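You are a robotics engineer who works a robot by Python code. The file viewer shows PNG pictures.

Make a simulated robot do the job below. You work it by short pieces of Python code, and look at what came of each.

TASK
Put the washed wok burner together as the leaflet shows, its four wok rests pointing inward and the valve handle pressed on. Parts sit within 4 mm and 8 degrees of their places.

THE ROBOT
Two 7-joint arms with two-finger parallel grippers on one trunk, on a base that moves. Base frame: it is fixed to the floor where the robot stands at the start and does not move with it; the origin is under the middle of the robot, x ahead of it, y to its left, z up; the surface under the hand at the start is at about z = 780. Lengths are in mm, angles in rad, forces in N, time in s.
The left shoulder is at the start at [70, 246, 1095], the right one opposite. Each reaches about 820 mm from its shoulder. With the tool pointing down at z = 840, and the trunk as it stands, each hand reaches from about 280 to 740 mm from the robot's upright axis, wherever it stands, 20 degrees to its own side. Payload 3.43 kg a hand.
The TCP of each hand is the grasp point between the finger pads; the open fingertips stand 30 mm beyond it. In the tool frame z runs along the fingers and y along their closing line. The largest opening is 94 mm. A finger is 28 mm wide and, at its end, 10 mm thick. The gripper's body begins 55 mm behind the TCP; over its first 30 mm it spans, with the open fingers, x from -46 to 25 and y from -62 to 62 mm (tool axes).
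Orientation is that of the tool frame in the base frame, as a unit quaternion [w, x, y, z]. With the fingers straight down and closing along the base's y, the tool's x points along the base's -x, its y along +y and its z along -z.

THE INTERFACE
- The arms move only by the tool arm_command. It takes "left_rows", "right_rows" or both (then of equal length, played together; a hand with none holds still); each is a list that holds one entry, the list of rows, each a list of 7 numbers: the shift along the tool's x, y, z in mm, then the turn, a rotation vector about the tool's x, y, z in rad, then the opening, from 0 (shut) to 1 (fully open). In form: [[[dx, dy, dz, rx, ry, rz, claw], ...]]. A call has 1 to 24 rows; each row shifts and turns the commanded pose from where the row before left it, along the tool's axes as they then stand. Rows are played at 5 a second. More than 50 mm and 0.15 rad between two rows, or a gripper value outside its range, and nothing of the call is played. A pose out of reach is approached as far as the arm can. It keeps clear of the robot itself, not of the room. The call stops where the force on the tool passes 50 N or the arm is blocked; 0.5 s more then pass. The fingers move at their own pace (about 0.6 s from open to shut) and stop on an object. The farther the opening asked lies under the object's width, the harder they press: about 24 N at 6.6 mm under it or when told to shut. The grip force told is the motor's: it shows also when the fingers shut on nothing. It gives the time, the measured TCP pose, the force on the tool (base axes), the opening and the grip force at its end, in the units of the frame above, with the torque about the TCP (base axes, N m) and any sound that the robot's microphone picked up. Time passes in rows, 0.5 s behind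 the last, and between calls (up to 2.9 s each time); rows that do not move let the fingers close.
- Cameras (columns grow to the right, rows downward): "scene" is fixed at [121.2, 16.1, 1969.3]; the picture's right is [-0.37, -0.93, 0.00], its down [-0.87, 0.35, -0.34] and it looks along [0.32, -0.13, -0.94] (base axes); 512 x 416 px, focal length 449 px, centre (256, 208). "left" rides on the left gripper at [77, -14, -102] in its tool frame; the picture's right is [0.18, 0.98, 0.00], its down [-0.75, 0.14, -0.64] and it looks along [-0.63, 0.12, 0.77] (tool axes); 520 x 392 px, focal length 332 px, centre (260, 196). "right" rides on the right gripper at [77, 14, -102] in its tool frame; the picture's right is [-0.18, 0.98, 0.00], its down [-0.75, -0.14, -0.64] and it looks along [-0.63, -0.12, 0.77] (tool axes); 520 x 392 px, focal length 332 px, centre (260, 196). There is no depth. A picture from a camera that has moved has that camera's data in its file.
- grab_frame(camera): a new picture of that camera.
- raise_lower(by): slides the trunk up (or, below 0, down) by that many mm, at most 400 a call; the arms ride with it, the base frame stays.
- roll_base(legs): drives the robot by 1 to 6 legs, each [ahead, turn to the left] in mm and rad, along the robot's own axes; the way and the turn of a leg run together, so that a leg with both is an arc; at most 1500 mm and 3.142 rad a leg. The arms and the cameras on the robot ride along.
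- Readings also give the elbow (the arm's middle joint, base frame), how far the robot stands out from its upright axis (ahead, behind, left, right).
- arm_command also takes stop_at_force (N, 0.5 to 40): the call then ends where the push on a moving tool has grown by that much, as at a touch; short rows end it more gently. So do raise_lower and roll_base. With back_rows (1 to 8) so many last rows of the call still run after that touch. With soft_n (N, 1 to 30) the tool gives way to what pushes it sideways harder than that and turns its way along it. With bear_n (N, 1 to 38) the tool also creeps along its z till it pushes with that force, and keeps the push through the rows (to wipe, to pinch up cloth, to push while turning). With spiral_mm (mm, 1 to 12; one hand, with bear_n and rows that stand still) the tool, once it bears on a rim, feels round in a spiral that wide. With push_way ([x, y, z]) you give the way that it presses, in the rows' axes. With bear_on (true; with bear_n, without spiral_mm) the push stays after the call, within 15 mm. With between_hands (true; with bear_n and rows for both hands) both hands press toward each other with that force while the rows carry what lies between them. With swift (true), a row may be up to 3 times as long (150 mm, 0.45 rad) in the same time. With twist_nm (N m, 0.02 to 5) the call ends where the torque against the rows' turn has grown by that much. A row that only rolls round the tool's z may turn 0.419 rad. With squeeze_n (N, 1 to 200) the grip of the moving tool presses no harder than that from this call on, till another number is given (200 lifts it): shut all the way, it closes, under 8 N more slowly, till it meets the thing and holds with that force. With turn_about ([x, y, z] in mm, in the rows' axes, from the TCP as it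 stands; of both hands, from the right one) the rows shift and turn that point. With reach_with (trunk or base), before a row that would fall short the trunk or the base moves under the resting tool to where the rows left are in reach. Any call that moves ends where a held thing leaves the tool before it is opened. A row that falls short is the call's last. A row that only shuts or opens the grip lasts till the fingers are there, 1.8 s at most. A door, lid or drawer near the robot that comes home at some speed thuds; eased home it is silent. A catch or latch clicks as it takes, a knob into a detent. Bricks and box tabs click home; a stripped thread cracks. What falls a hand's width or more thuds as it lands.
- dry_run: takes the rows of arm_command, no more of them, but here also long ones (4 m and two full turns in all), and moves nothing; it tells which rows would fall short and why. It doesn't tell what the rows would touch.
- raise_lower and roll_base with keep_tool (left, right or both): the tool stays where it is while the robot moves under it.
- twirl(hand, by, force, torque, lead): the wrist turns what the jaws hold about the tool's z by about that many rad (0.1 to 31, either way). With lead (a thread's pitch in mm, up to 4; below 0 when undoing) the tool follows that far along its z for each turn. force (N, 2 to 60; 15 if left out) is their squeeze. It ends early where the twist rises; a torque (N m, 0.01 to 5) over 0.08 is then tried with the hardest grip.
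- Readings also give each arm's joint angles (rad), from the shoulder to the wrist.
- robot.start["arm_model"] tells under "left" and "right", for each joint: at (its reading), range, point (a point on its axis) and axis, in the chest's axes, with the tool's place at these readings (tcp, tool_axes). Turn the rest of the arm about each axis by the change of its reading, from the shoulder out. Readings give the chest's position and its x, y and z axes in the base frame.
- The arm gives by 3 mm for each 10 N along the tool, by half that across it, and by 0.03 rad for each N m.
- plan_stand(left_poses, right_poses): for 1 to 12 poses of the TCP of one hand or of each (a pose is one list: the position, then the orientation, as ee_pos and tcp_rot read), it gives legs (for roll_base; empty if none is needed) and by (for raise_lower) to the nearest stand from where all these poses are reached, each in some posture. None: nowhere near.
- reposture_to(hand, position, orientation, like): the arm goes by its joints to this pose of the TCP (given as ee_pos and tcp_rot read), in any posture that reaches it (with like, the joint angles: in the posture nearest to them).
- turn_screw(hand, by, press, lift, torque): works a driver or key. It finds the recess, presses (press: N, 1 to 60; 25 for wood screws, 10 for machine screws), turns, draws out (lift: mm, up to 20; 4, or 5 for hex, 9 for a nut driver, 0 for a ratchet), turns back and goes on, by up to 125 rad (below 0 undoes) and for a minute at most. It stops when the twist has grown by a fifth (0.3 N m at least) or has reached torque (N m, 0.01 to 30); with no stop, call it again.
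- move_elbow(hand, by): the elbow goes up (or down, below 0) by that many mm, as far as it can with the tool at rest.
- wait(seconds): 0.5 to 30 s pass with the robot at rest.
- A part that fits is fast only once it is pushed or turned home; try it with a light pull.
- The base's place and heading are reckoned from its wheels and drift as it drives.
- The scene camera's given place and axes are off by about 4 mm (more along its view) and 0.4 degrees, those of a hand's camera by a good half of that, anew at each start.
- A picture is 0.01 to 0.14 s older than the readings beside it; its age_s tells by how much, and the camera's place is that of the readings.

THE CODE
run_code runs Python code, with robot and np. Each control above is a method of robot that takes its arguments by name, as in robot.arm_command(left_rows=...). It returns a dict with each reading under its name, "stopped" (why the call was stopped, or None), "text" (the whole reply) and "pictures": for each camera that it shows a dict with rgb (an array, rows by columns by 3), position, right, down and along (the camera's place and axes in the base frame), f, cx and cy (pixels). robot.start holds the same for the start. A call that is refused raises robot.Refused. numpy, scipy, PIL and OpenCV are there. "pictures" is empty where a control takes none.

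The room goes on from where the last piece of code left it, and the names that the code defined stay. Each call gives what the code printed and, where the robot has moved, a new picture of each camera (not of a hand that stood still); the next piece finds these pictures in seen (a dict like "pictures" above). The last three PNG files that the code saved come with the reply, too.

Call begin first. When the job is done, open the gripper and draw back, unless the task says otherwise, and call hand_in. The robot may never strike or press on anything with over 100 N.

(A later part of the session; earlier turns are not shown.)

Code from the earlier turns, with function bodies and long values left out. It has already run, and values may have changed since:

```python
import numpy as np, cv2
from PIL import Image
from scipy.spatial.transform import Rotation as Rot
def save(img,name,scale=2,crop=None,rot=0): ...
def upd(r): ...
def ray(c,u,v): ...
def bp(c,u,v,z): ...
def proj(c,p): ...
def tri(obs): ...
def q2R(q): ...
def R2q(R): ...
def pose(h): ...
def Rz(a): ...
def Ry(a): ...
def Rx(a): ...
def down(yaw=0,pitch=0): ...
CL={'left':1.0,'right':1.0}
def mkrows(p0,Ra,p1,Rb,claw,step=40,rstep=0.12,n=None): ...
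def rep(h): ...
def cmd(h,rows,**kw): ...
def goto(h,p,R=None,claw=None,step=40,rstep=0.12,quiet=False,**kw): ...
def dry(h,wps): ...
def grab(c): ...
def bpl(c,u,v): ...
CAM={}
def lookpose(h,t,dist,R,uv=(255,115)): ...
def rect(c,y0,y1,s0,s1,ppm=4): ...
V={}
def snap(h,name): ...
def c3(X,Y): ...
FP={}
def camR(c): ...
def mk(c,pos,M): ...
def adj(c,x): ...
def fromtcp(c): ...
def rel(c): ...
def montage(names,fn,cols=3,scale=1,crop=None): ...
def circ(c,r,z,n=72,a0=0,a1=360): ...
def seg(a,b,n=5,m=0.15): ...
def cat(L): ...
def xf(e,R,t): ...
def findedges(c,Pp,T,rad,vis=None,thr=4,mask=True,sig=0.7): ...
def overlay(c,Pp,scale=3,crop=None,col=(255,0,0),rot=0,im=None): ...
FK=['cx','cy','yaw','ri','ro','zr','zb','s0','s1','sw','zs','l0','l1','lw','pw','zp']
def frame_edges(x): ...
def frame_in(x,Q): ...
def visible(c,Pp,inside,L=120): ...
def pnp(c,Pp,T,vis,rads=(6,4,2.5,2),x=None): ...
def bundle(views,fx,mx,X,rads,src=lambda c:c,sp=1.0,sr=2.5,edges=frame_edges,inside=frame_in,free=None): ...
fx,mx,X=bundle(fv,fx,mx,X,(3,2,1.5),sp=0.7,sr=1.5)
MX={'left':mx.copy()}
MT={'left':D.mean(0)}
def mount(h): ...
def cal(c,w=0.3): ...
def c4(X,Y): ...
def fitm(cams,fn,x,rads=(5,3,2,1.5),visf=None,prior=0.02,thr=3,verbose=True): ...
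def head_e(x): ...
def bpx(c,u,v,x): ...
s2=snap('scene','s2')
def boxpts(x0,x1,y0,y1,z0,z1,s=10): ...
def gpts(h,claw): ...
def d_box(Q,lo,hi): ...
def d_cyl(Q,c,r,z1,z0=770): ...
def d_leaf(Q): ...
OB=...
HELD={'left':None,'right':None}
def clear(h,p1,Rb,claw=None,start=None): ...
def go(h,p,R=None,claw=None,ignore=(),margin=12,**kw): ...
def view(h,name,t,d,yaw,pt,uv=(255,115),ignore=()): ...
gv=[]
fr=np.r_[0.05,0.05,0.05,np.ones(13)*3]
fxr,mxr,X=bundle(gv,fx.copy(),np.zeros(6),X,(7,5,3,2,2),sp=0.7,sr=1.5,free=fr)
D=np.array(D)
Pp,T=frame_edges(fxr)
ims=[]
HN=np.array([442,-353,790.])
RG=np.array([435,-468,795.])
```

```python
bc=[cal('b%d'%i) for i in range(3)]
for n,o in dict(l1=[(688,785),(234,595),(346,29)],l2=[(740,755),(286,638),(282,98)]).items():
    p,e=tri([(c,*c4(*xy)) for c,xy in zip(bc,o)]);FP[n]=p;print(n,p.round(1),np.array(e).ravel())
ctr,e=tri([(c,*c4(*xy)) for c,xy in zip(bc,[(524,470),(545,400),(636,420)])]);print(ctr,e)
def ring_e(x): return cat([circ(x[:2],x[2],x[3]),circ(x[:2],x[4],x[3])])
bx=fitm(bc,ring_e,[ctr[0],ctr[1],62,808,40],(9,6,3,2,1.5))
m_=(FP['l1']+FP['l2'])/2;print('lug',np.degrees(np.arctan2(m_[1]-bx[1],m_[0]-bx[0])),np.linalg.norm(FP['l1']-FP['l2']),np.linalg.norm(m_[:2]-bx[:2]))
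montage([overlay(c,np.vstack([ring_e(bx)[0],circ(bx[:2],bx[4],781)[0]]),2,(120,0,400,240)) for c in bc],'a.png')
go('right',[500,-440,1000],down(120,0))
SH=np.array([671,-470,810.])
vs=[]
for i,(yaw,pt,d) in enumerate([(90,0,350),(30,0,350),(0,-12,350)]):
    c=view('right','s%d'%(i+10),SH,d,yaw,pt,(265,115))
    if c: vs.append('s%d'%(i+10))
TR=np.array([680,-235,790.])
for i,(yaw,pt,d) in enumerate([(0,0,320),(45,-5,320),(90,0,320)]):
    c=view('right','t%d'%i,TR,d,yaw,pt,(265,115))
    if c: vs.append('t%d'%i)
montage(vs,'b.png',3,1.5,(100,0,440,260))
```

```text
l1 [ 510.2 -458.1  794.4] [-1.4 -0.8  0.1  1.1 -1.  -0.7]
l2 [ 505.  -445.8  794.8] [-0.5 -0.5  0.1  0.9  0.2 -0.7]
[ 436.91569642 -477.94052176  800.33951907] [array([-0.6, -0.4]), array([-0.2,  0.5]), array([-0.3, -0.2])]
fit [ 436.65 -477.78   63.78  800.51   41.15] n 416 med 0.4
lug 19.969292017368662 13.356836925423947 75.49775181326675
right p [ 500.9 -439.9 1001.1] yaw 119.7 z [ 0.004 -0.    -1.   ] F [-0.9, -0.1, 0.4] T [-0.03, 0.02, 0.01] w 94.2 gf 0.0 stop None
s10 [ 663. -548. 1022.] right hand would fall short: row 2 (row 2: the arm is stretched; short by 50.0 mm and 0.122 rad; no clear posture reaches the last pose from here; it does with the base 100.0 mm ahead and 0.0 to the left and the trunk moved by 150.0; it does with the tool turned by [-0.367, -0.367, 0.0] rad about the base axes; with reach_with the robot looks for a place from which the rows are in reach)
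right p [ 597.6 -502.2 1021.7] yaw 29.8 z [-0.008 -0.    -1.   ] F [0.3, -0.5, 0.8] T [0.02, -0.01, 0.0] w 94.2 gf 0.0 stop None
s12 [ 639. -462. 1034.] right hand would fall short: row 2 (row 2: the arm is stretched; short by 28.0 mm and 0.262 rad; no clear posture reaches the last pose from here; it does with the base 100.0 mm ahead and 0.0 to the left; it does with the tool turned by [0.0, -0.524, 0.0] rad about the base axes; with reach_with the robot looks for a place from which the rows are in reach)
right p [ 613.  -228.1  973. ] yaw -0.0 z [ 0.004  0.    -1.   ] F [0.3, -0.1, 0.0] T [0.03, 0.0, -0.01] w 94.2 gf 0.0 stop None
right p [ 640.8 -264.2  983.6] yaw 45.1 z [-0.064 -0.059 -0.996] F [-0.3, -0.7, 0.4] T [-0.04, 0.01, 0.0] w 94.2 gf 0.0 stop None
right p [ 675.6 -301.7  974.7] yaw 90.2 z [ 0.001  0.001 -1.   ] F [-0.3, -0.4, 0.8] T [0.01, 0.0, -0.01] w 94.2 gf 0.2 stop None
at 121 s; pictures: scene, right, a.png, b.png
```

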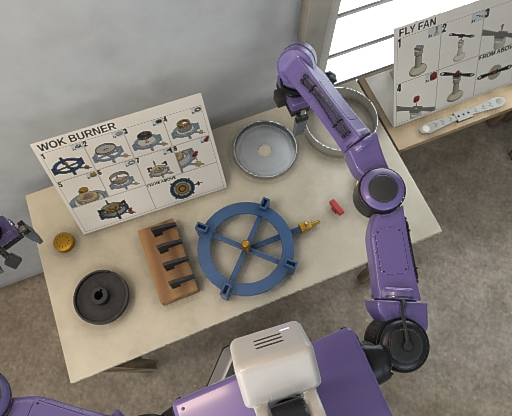

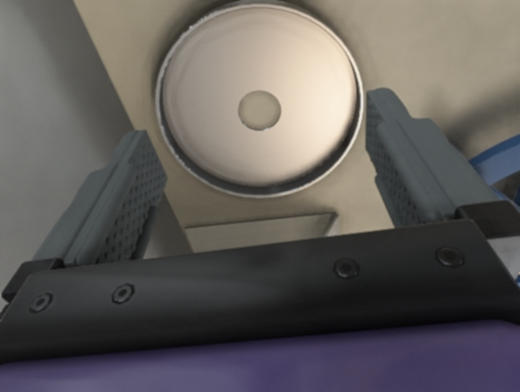

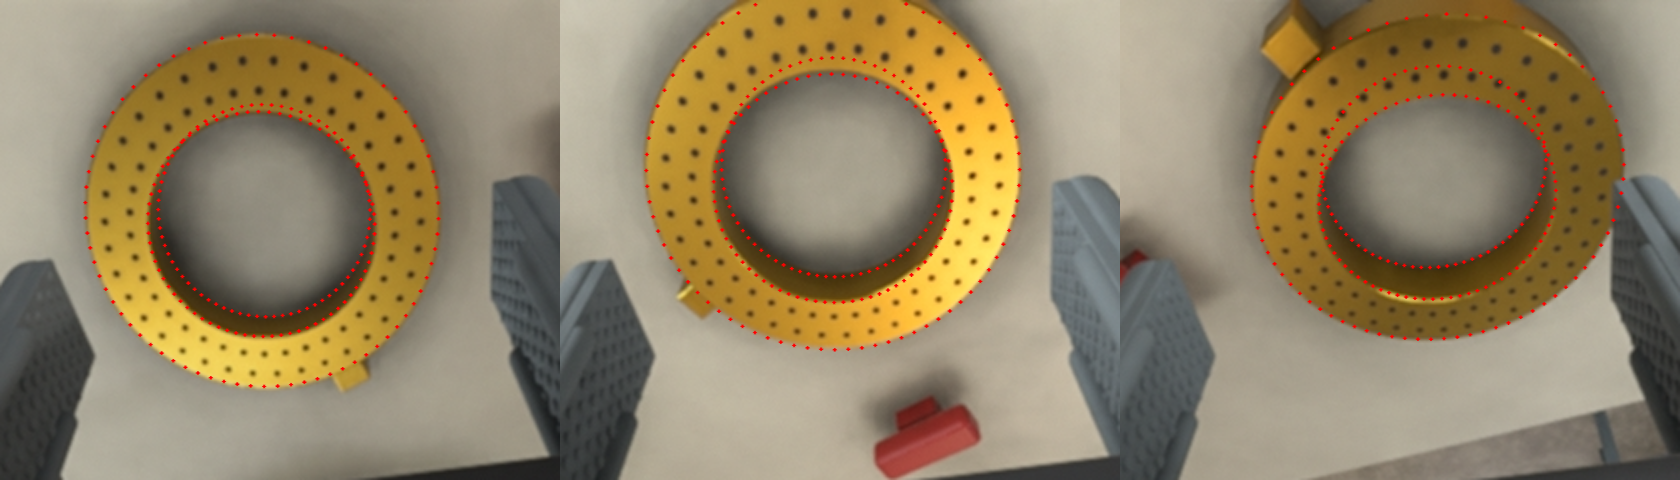

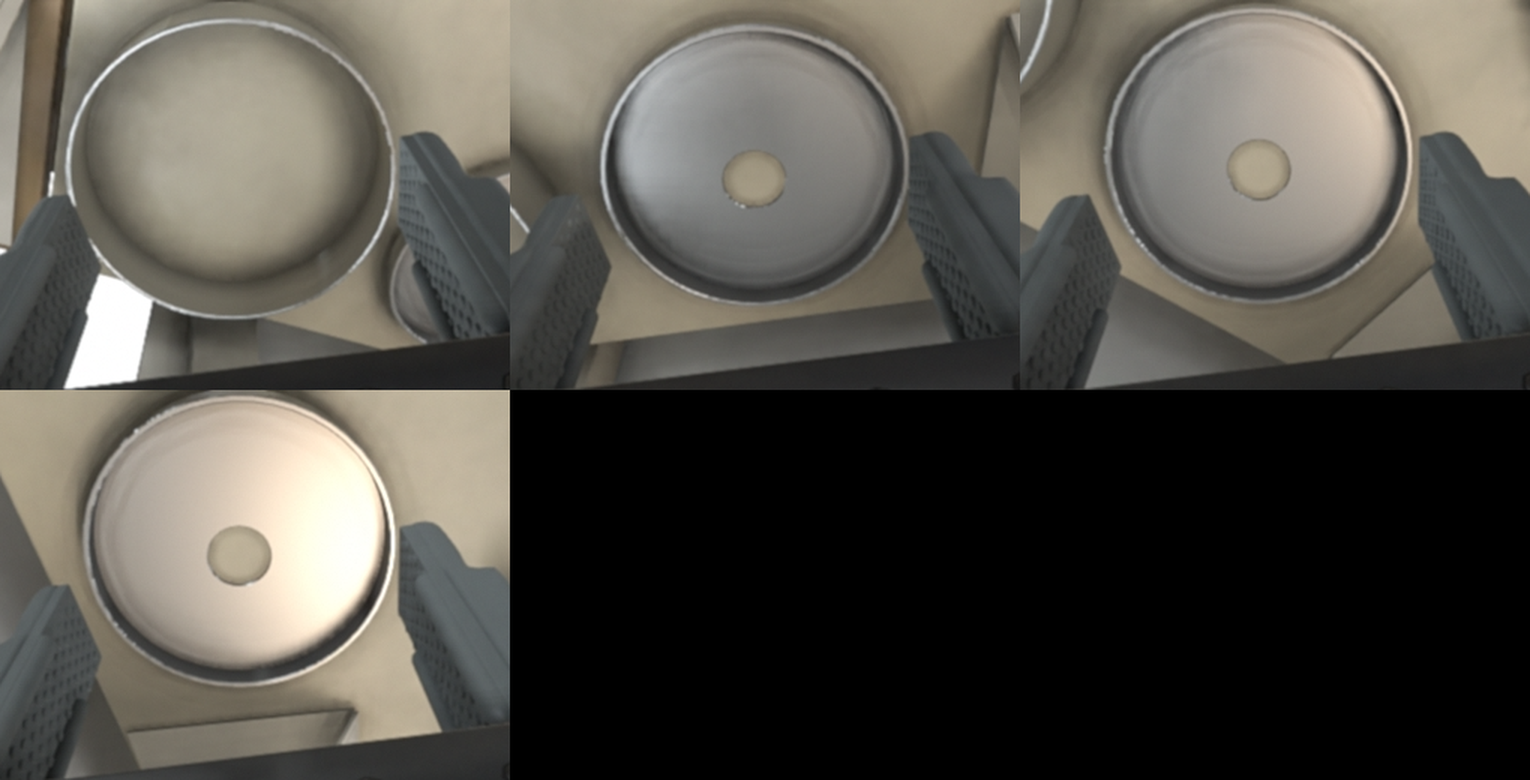

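```python
tc=[cal('t%d'%i) for i in range(3)]
def cm(X,Y,i): return (100+(X-510*(i%3))/1.5,(Y-390*(i//3))/1.5)
ctr,e=tri([(tc[0],*cm(754,179,1)),(tc[1],*cm(1259,170,2)),(tc[2],*cm(239,556,3))]);print(ctr,e)
c=view('right','t3',[ctr[0],ctr[1],790],270,0,25,(265,115));tc.append(c)
def tray_e(x): return cat([circ(x[:2],x[2],x[3]),circ(x[:2],x[4],x[5],36)])
tx=fitm(tc,tray_e,[ctr[0],ctr[1],91,799,20,782],(6,4,3,2,1.5))
montage([overlay(c,tray_e(tx)[0],3,(130,0,400,230)) for c in tc],'a.png',2)
save(tc[3]['rgb'],'b.png',4,(120,0,400,240))
```

```text
[ 685.43542828 -236.98430384  781.59045312] [array([ 0.2, -0.5]), array([-0.9,  0.2]), array([0.3, 0.4])]
right p [ 586.9 -235.5  900.1] yaw 0.2 z [ 0.429 -0.002 -0.903] F [-0.1, -0.4, 1.0] T [0.05, -0.01, 0.04] w 94.2 gf 0.0 stop None
fit [ 685.44 -236.96   90.44  798.17   20.58  782.49] n 422 med 0.39
at 125 s; pictures: scene, right, a.png, b.png
```

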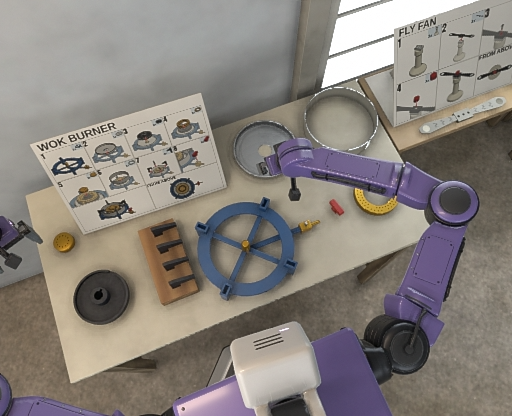

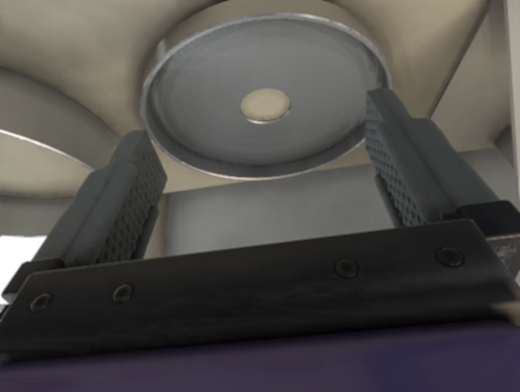

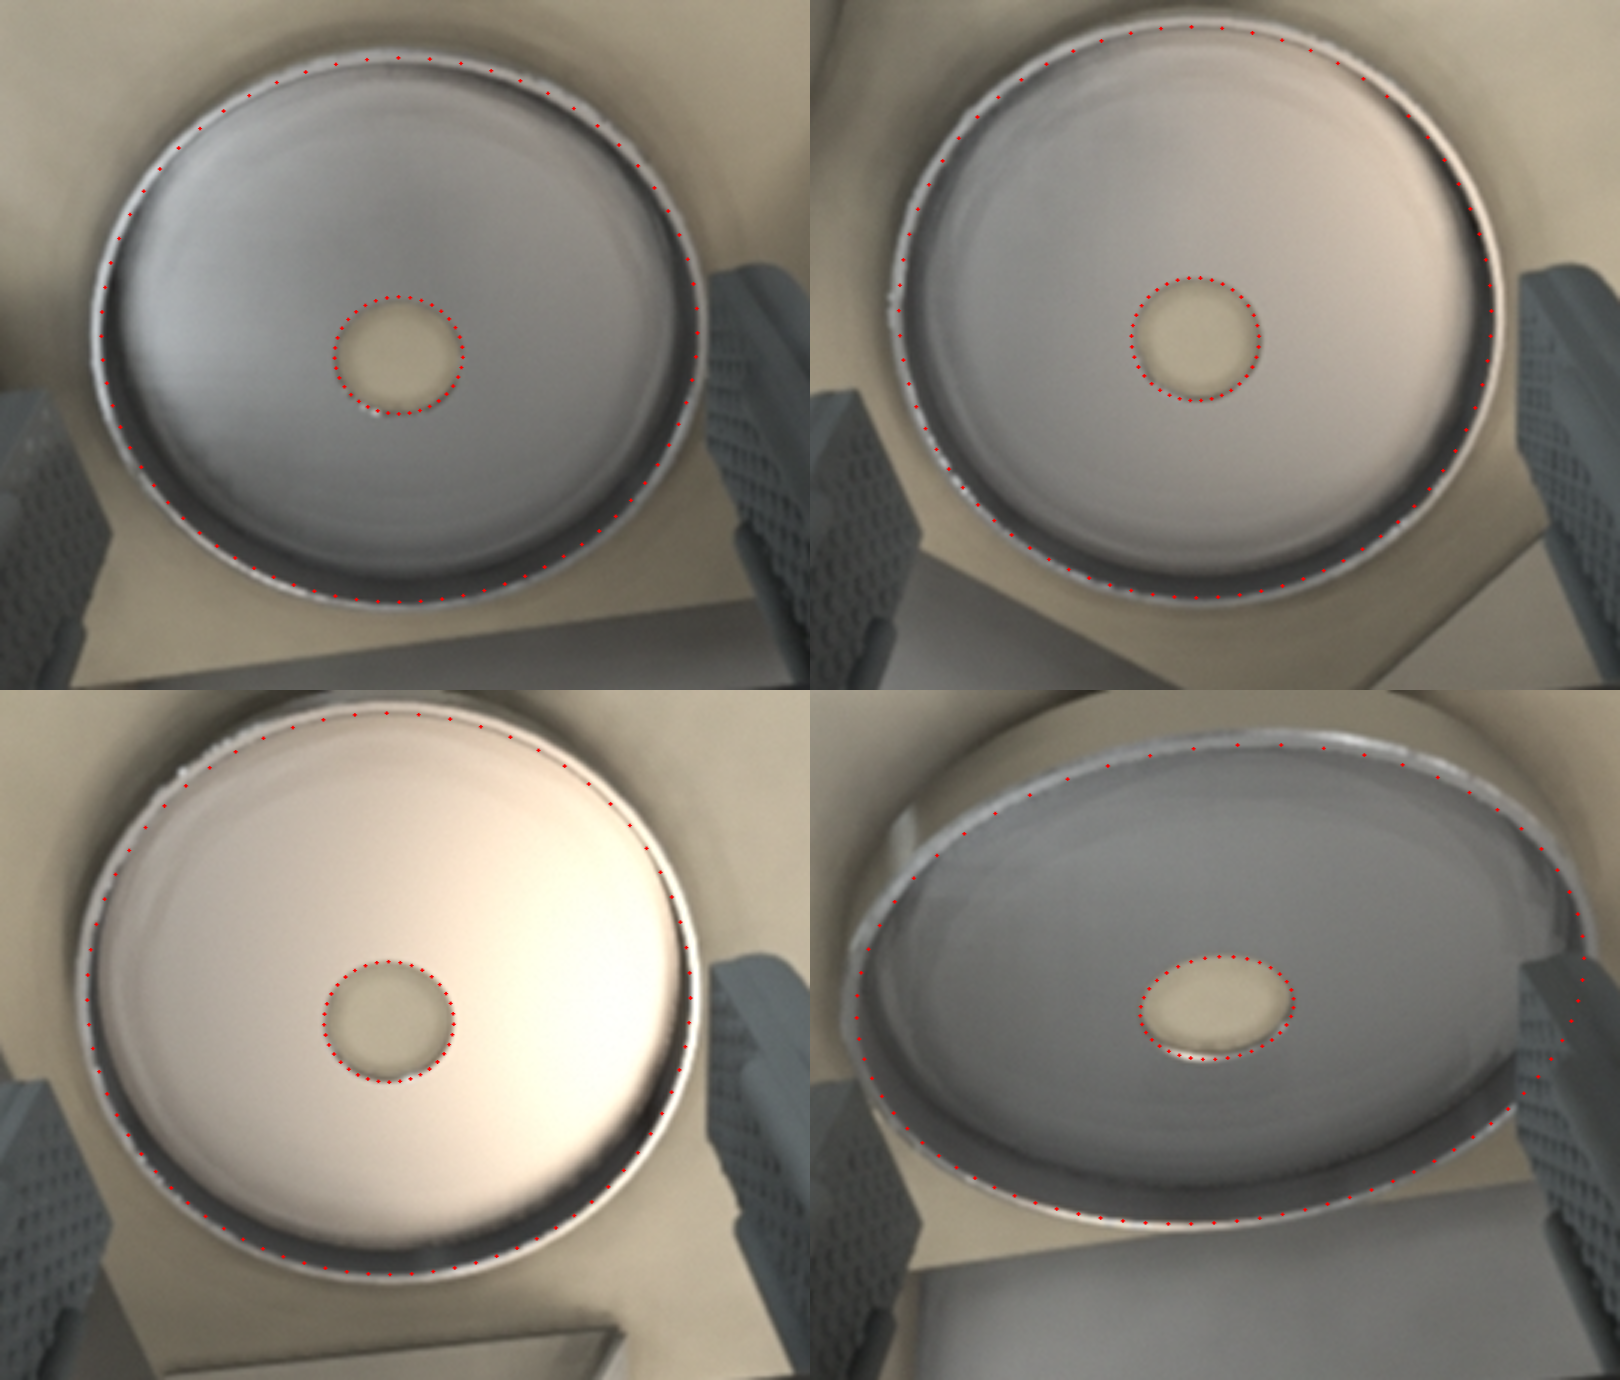

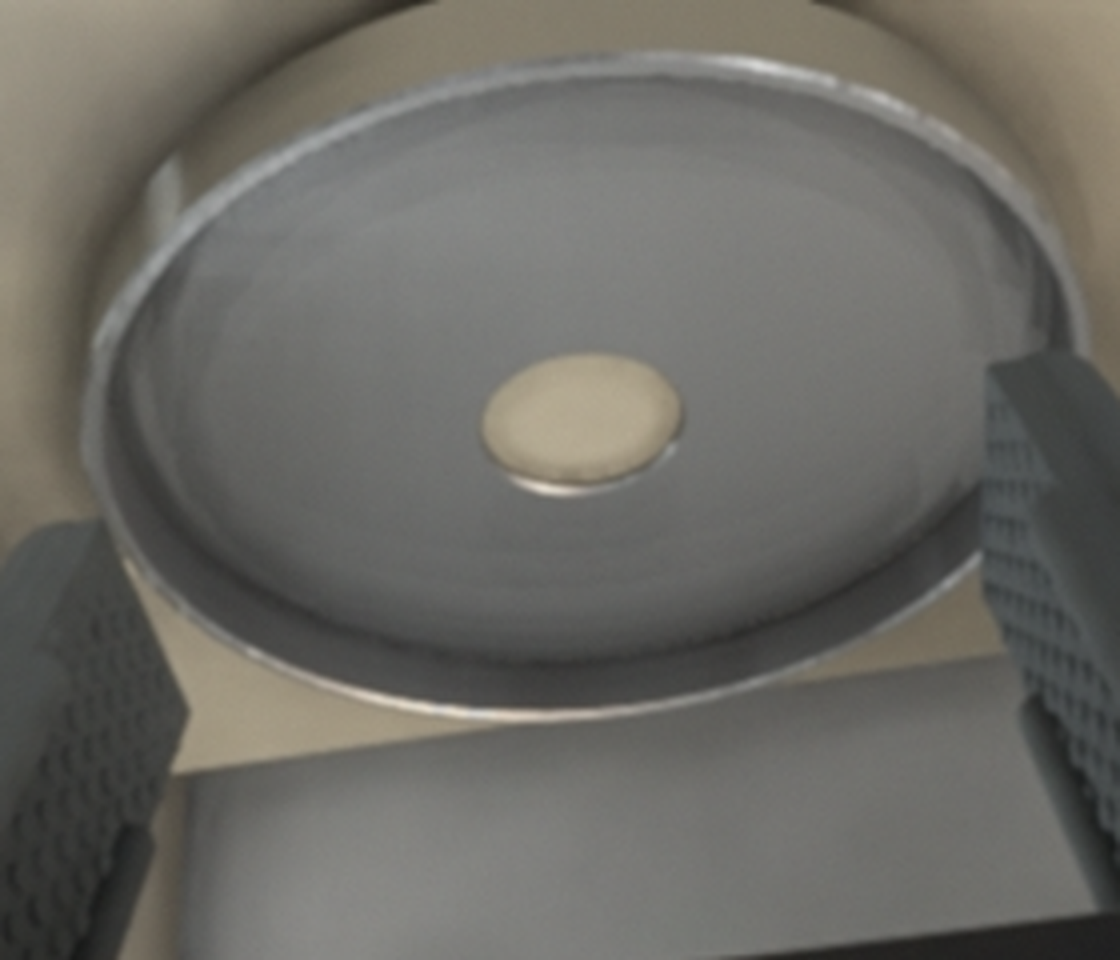

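```python
OB['tray']=lambda Q:d_cyl(Q,(685.4,-237),94,799)
OB['ring']=lambda Q:d_cyl(Q,(436.7,-477.8),76,801)
OB['handle']=lambda Q:d_cyl(Q,(443,-356),27,808)
def best(h):
    snap(h,'_'+h);c=cal('_'+h,0.35);return c['tp'],c['tR']
def still(h,n=2,claw=None,**kw):
    return cmd(h,[[0,0,0,0,0,0,CL[h] if claw is None else claw]]*n,**kw)
def shift(h,d,n=None,rot=(0,0,0),claw=None,step=10,**kw):
    p,R=pose(h);Rb=Rot.from_rotvec(np.radians(rot)).as_matrix()@R
    return cmd(h,mkrows(p,R,p+np.array(d,float),Rb,CL[h] if claw is None else claw,step,0.1,n),**kw)
def fine(h,p,R,tol=0.6,rtol=0.25,it=3):
    for i in range(it+1):
        pb,Rb=best(h);e=np.array(p)-pb;er=np.degrees(Rot.from_matrix(R@Rb.T).as_rotvec())
        if (np.linalg.norm(e)<tol and np.linalg.norm(er)<rtol) or i==it: break
        r=cmd(h,mkrows(pb,Rb,np.array(p,float),R,CL[h],10,0.05)+[[0,0,0,0,0,0,CL[h]]])
        if r['stopped']: print('STOP',r['stopped']);break
    print('fine',h,i,'at',pb.round(1),'err',e.round(1),er.round(2))
    return pb,Rb
go('right',[550,-310,880],down(0,0))
still('right',1,0.1)
go('right',[550,-310,825],down(0,0),margin=8)
fine('right',[550,-310,822],down(0,0))
r=shift('right',[0,0,-16],n=16,stop_at_force=3);print(r['text'][:900]);print(best('right')[0])
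```

```text
right p [ 548.1 -309.   876.9] yaw -0.1 z [-0.004  0.008 -1.   ] F [0.6, -0.5, 0.1] T [-0.03, 0.0, 0.0] w 94.2 gf 0.0 stop None
right p [ 551.1 -309.1  828.2] yaw -0.0 z [ 0.002  0.    -1.   ] F [0.1, 0.3, 0.2] T [0.03, -0.03, 0.03] w 9.6 gf 0.2 stop None
fine right 3 at [ 550.1 -310.4  821.9] err [-0.1  0.4  0.1] [ 0.13 -0.16 -0.16]
time_s: 133.4
left_ee_pos: [562.8, 429.7, 1000.3]
left_tcp_rot: [-0.001, -0.173, 0.985, 0.003]
left_contact_force: [-0.8, -0.3, -0.3]
left_torque: [0.01, 0.02, 0.0]
left_gripper_width: 94.1
left_gripper_force: 0.0
left_joint angles: [2.45, 0.728, 0.367, 1.286, -0.344, -1.599, 0.897]
left_elbow: [233.6, 433.3, 1246.2]
right_ee_pos: [549.6, -311.4, 809.8]
right_tcp_rot: [0.0, -0.001, 1.0, 0.0]
right_contact_force: [0.0, 0.0, 0.0]
right_torque: [0.0, -0.02, -0.01]
right_gripper_width: 9.6
right_gripper_force: 0.1
right_joint angles: [1.674, 0.916, 1.166, 1.52, -1.056, -1.489, 1.009]
right_elbow: [263.4, -458.8, 1100.9]
right joints allow a turn about the tool's z of: [2.094, -4.014]
trunk travel left (down, up): [-674.0, 166.0]
robot x, y, heading: [-1.0, -0.2, -0.001]
stands out: [622.0, 272.0, 506.0, 534.0]
chest position: [0.2, 0.2, 1094.0]
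chest axes: [[1.0, 0.0, 0.0], [0.0, 1.0, 0.0], 
[ 549.42833331 -310.16479942  810.13612974]
at 133 s; pictures: scene, right
```

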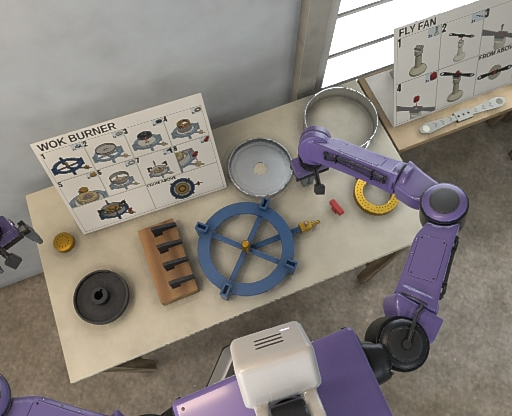

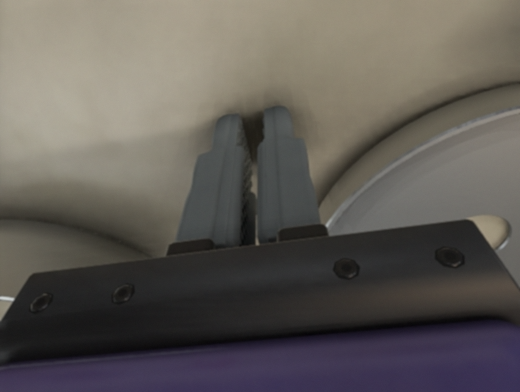

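```python
print(r['stopped']);print(r['text'][900:])
s3=snap('scene','s3')
print(bp(s3,260,168,782))
goto('right',[550,-315,900],down(0,0))
still('right',1,1.0)
OB['tray']=lambda Q:d_cyl(Q,(635,-205),110,799)
TR=np.array([632,-205,790.]);tc=[]
for i,(yaw,pt,d) in enumerate([(0,0,320),(45,-5,320),(90,0,320)]):
    c=view('right','t%d'%i,TR,d,yaw,pt,(265,115))
    if c: tc.append(c)
montage([c['rgb'] for c in tc],'b.png',3,1.5,(100,0,440,260))
s4=snap('scene','s4')
d=np.abs(s3['rgb'].astype(int)-s2['rgb'].astype(int)).clip(0,85)*3
montage([s2['rgb'],s3['rgb'],d.astype(np.uint8),s4['rgb']],'a.png',2,1.7)
```

```text
stopped in row 16 (right hand): the force on the tool changed by as much as was asked; the commanded pose now lies on the row's line, as far along as the tool got
[0.0, 0.0, 1.0]]
stopped in row 16 (right hand): the force on the tool changed by as much as was asked; the commanded pose now lies on the row's line, as far along as the tool got
[ 636.24711058 -202.2285282   782.        ]
right p [ 551.3 -313.9  900.3] yaw 0.1 z [ 0.  0. -1.] F [-0.6, -0.2, 0.3] T [-0.01, -0.03, -0.02] w 9.6 gf 0.0 stop None
right p [ 566.1 -200.5  973.1] yaw 0.1 z [-0.002 -0.002 -1.   ] F [0.0, -0.1, 0.6] T [0.0, -0.02, -0.01] w 93.7 gf 0.1 stop None
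right p [ 593.5 -233.9  981.8] yaw 45.0 z [-0.068 -0.061 -0.996] F [0.2, -0.5, 0.4] T [-0.02, 0.05, 0.04] w 93.7 gf 0.0 stop None
right p [ 626.4 -270.6  975.6] yaw 89.9 z [-0.001  0.001 -1.   ] F [0.5, 0.6, 0.2] T [-0.05, -0.04, 0.01] w 93.7 gf 0.0 stop None
at 140 s; pictures: scene, right, b.png, a.png
```

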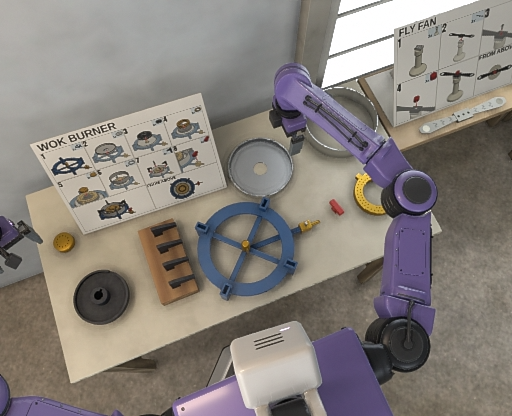

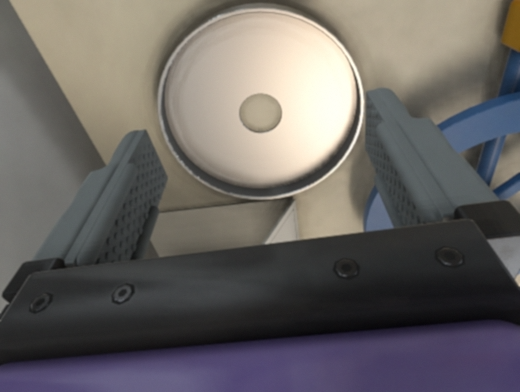

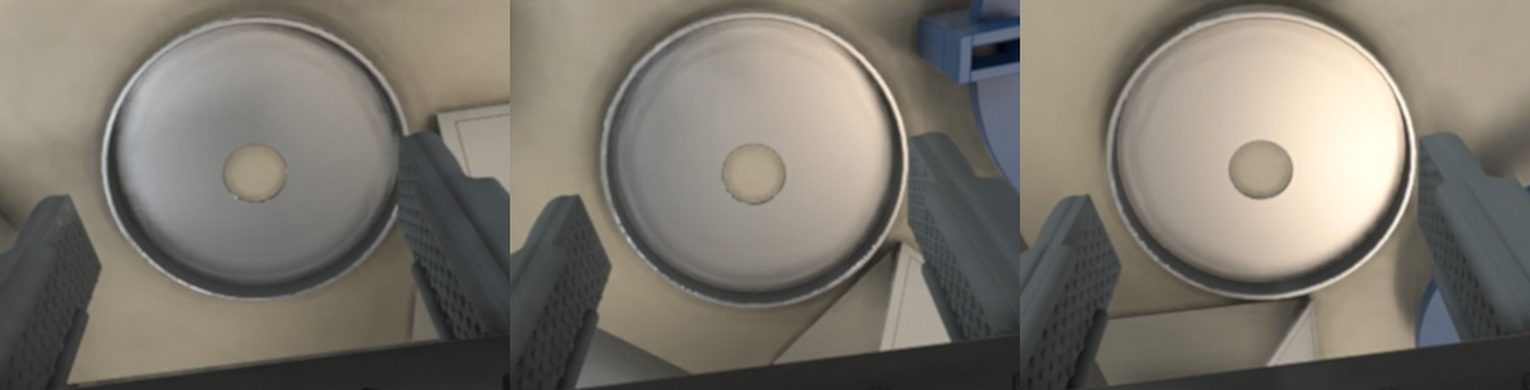

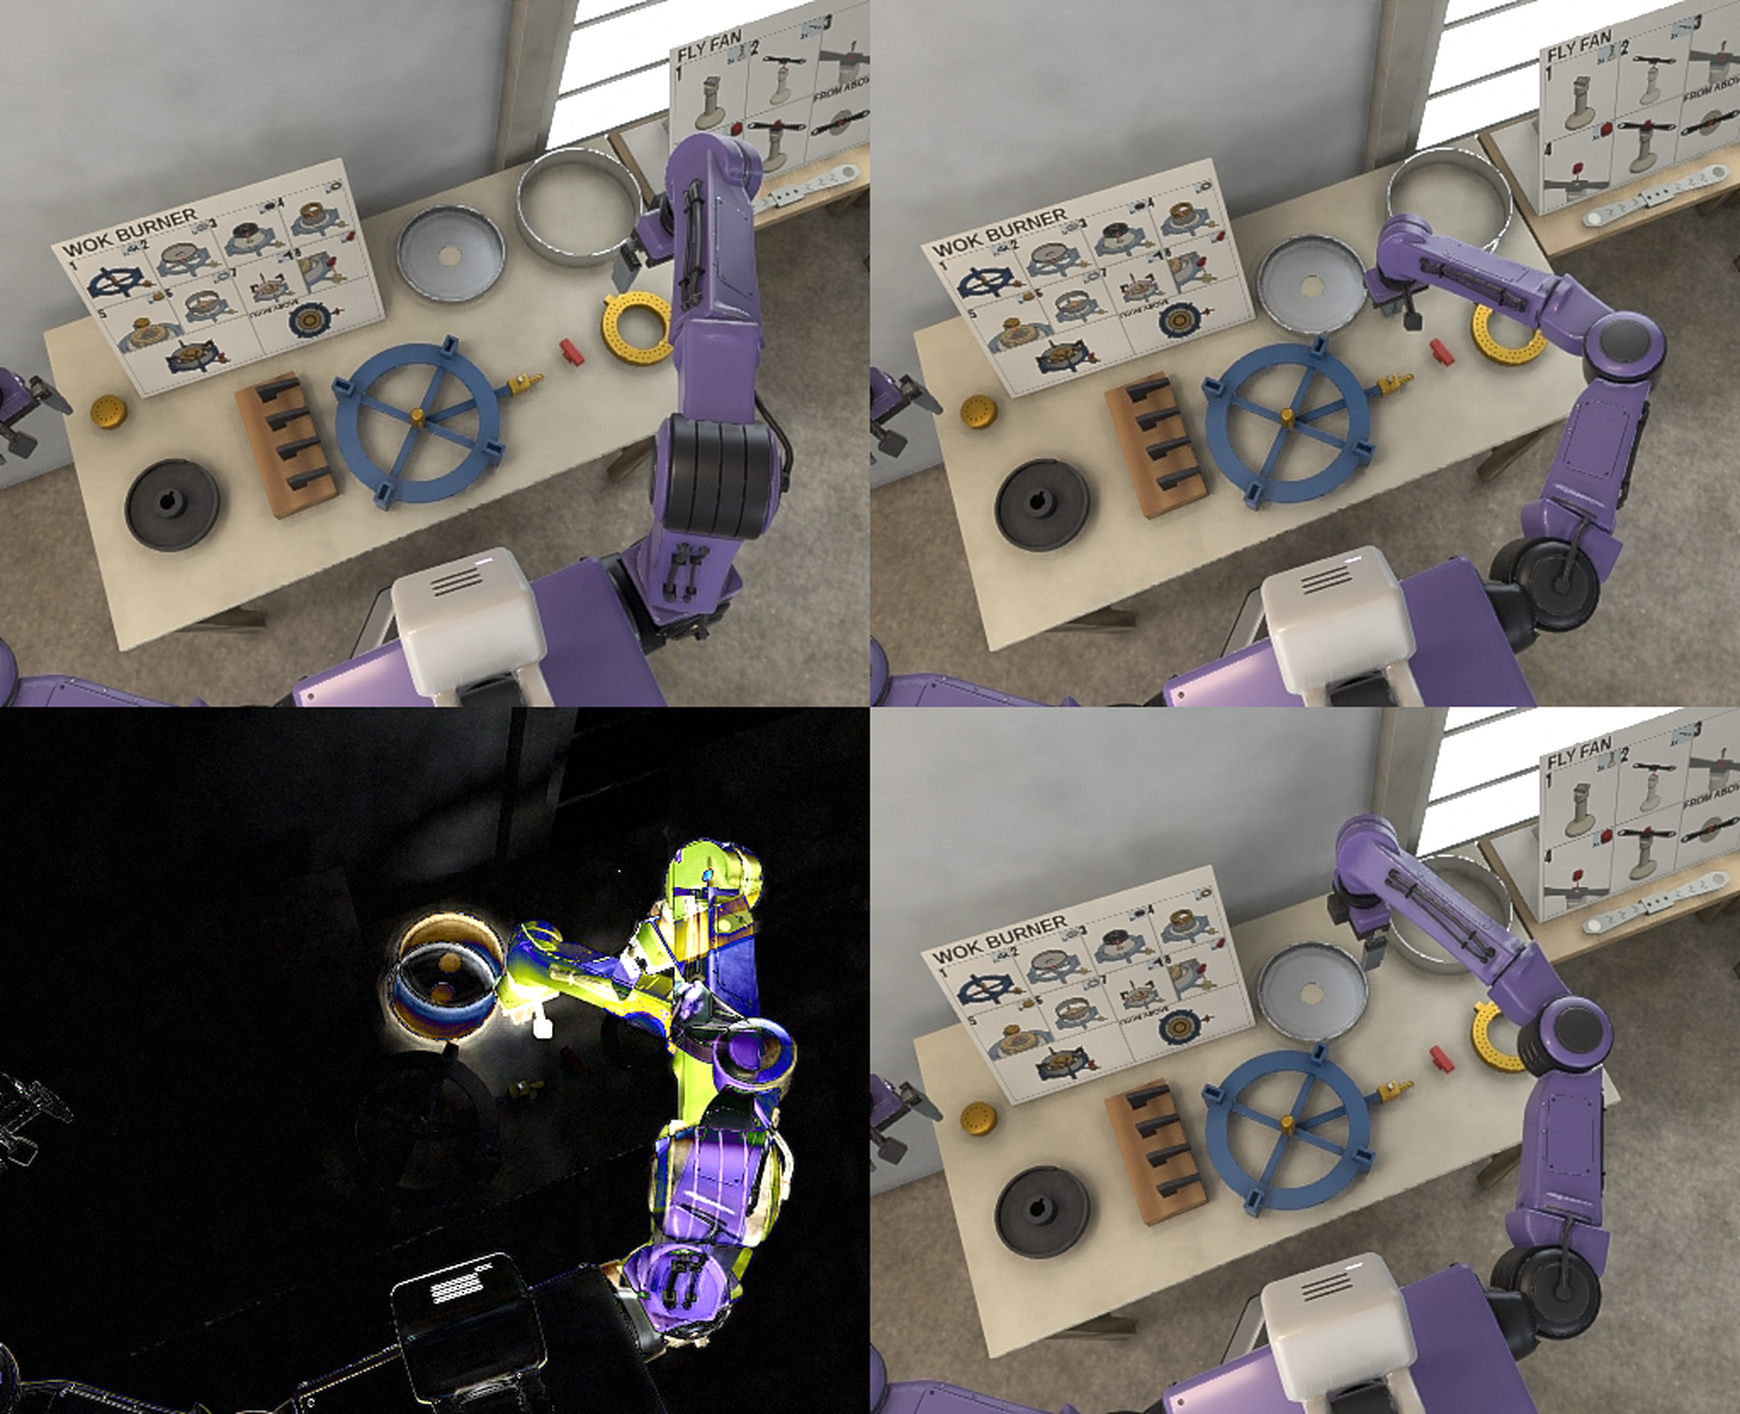

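```python
ctr,e=tri([(tc[0],*cm(255,173,0)),(tc[1],*cm(754,174,1)),(tc[2],*cm(1261,169,2))]);print(ctr,e)
tx=fitm(tc,tray_e,[ctr[0],ctr[1],90.4,798.2,20.5,782.5],(4,3,2,1.5),prior=np.array([.02,.02,1,1,1,1]))
OB['tray']=lambda Q:d_cyl(Q,tx[:2],94,799)
g=np.array([tx[0],tx[1]-91.4,0])
go('right',g+[0,0,900],down(0,0),claw=0.25)
go('right',g+[0,0,842],down(0,0),margin=8)
fine('right',g+[0,0,836],down(0,0))
c=cal('_right')
im=overlay(c,tray_e(tx)[0],3,(150,0,520,240));Image.fromarray(im).save('a.png')
```

```text
[ 636.50360241 -201.10034115  778.25964153] [array([ 0.1, -0.1]), array([-0.2, -0.5]), array([-0.2,  0.5])]
fit [ 636.35 -201.11   91.    796.34   20.95  780.96] n 322 med 0.31
right p [ 636.8 -292.1  901. ] yaw 0.2 z [ 0.002 -0.002 -1.   ] F [-0.3, 0.3, 0.1] T [-0.01, 0.04, -0.04] w 23.6 gf 0.1 stop None
right p [ 633.6 -290.6  838.7] yaw -0.3 z [ 0.002 -0.002 -1.   ] F [0.0, 0.2, 0.1] T [-0.01, -0.02, 0.03] w 23.6 gf 0.0 stop None
fine right 3 at [ 636.8 -292.6  835.2] err [-0.4  0.1  0.8] [ 0.14  0.22 -0.26]
at 146 s; pictures: scene, right, a.png
```

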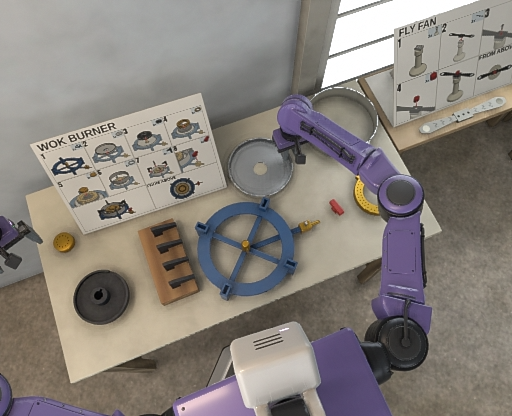

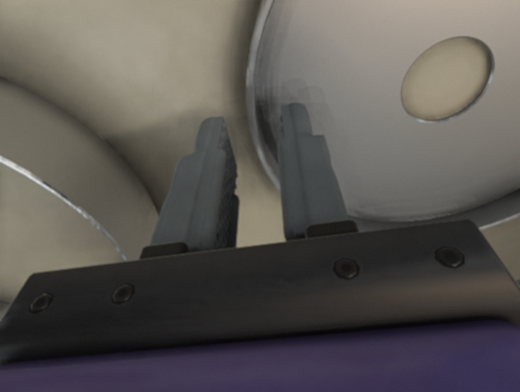

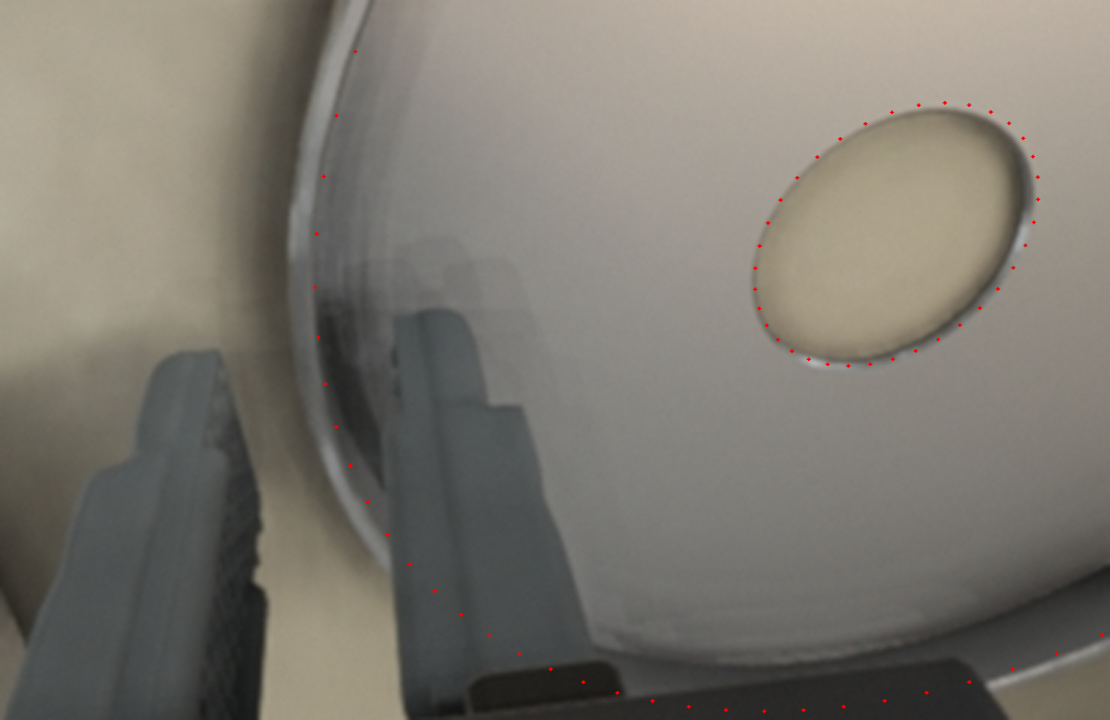

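```python
def wait(h,t=1.0):
    r=upd(robot.wait(seconds=t));print(h,'meanF',r[h+'_mean force'],'T',r[h+'_torque'],'w',r[h+'_gripper_width'],'gf',r[h+'_gripper_force']);return np.array(r[h+'_mean force'])
def extra(r):
    for l in r['text'].split('\n'):
        if not any(l.startswith(k) for k in ('time_s','left_','right_','trunk travel','robot x','stands out','chest ','left joints','right joints')): print('  >>',l)
r=shift('right',[0,0,-20],n=5,stop_at_force=4);extra(r)
pb,Rb=best('right');print(pb);wait('right')
r=still('right',1,0.0);extra(r);wait('right')
pg,Rg=best('right');print(pg);V['tg']=V['_right']
r=shift('right',[0,0,20],n=8);extra(r);wait('right',2)
snap('right','tl');print(cal('tl')['tp'])
montage(['tg','tl'],'a.png',2,1.8,(100,0,520,240))
```

```text
[ 636.86049596 -292.2144663   816.33664897]
right meanF [0.12, -0.07, -0.02] T [-0.02, 0.02, 0.01] w 23.6 gf 0.1
right meanF [0.06, -0.4, 0.71] T [-0.03, 0.06, 0.02] w 2.0 gf 24.5
[ 637.43526016 -292.25745057  816.24817207]
right meanF [-0.01, 0.06, -2.54] T [-0.24, 0.0, 0.0] w 2.0 gf 24.0
[ 636.43024276 -291.62866142  835.70351894]
at 154 s; pictures: scene, right, a.png
```

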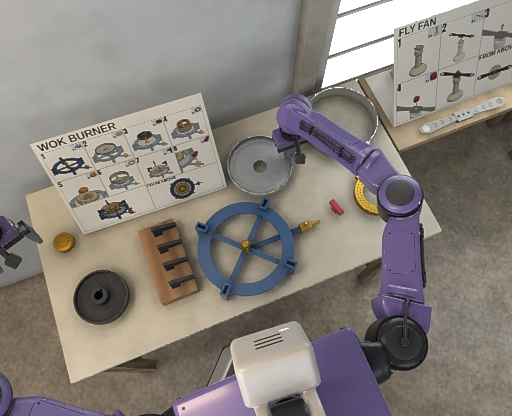

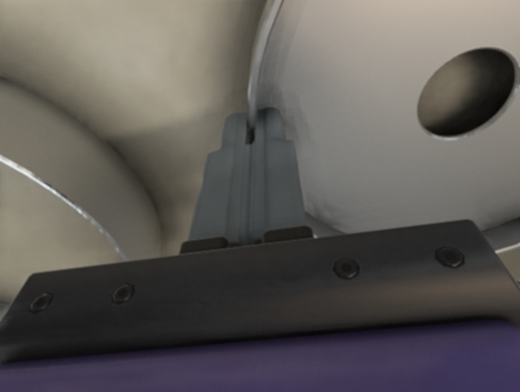

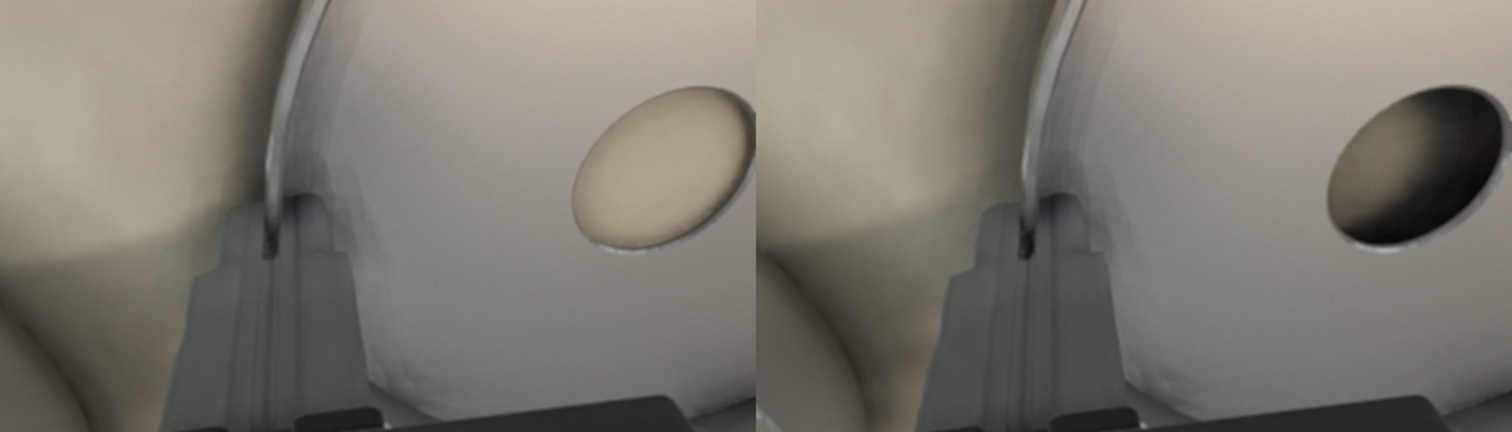

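```python
del OB['tray']
def held_cyl(c,r,z0,z1):
    return np.vstack([circ(c,r,z0,24)[0],circ(c,r,z1,24)[0],[[c[0],c[1],z1]]])
HELD['right']=held_cyl((0,91.4),93,18,36)
FCR=np.array([419.0,-71.4]);FCL=np.array([419.6,-71.4])
p,_=pose('right')
goto('right',[p[0],p[1]-8,935],down(0,0),step=12)
go('right',[FCR[0],FCR[1]-91.4,930],down(0,0),step=15)
fine('right',[FCR[0],FCR[1]-91.4,915],down(0,0),it=2)
wait('right')
c=cal('_right');V['th']=V['_right']
def in_tool(c):
    d=dict(c);m=mount(c['h']);d.update({k:m[k] for k in ('position','right','down','along')});return d
def hole_e(x): return circ(x[:2],20.5,x[2],48)
for k in ('tg','tl','th'):
    ct=in_tool(V[k]);ct['mask']=np.zeros((392,520),np.uint8);hh=fitm([ct],hole_e,[0,91.4,34],(8,5,3,2),prior=np.array([.02,.02,1]))
im=overlay(c,np.vstack([circ(FCR,8,866,24)[0],circ(FCR,96,829)[0]]),3,(150,0,520,240));Image.fromarray(im).save('a.png')
```

```text
right p [ 636.6 -299.4  934.9] yaw 0.1 z [-0.002 -0.004 -1.   ] F [-0.4, -0.4, -2.5] T [-0.21, -0.01, 0.0] w 2.0 gf 23.9 stop None
right p [ 418.3 -163.6  932. ] yaw 0.1 z [ 0.006  0.006 -1.   ] F [-0.6, -0.2, -2.6] T [-0.23, -0.06, -0.01] w 2.0 gf 24.0 stop None
fine right 2 at [ 419.8 -163.   916.1] err [-0.8  0.2 -1.1] [0.3  0.31 0.4 ]
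right meanF [0.0, -0.09, -2.09] T [-0.19, -0.02, 0.01] w 2.0 gf 23.9
fit [ 0.3  92.13 35.37] n 44 med 0.28
fit [-3.23 95.34 43.94] n 51 med 0.48
fit [-0.55 93.5  38.47] n 44 med 0.37
at 163 s; pictures: scene, right, a.png
```

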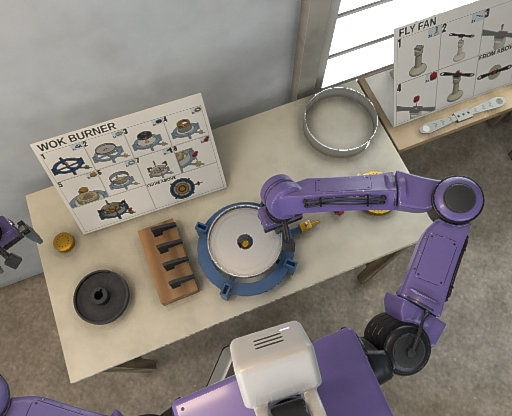

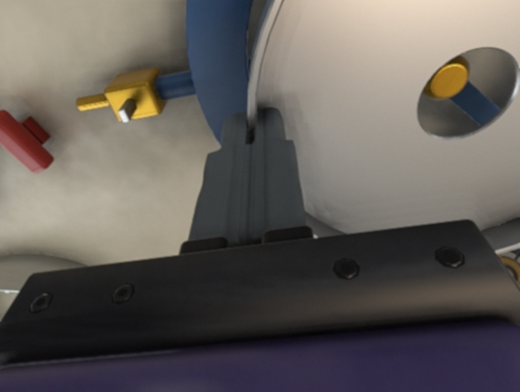

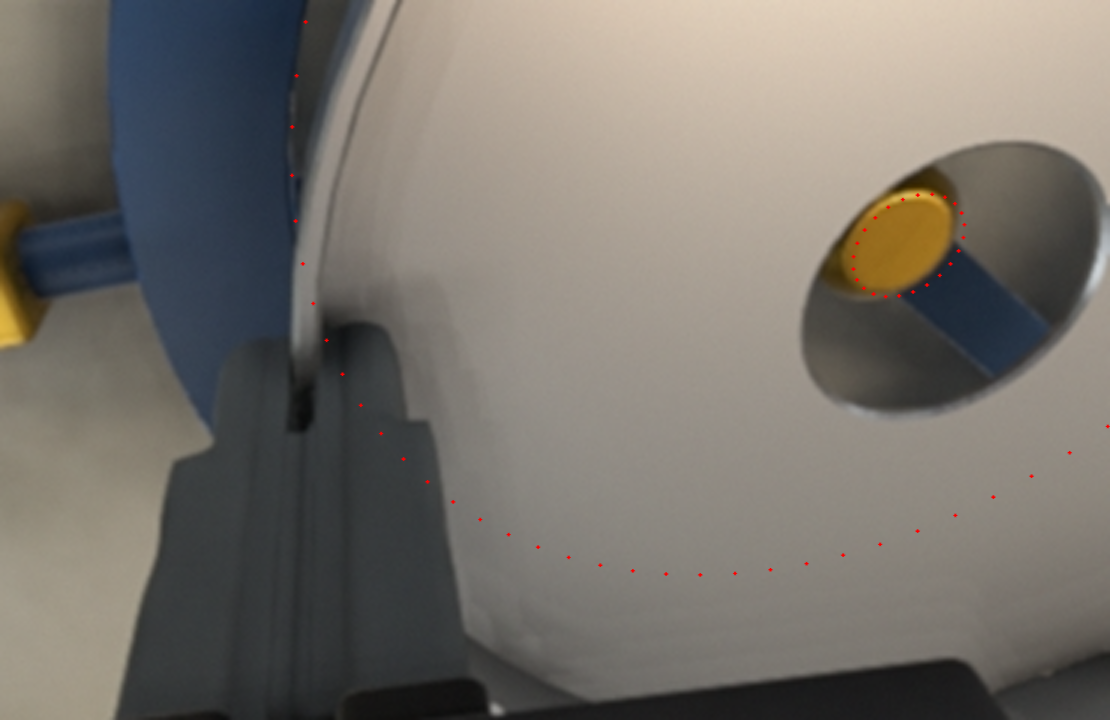

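```python
r=shift('right',[-0.8,-0.3,-43],n=11,stop_at_force=4);extra(r)
fine('right',[FCR[0],FCR[1]-92,872],down(0,0),it=2);V['t5']=V['_right']
r=shift('right',[0,0,-16],n=16,stop_at_force=3);extra(r)
pb,Rb=best('right');print(pb);wait('right')
montage(['t5','_right'],'a.png',2,1.8,(100,0,520,240))
```

```text
fine right 1 at [ 418.9 -163.4  872.4] err [ 0.1 -0.  -0.4] [-0.    0.04 -0.06]
  >> stopped in row 16 (right hand): the force on the tool changed by as much as was asked; the commanded pose now lies on the row's line, as far along as the tool got
[ 418.51894839 -163.41245861  859.25492845]
right meanF [-0.38, -0.05, -2.06] T [-0.21, -0.02, -0.02] w 2.0 gf 24.1
at 171 s; pictures: scene, right, a.png
```

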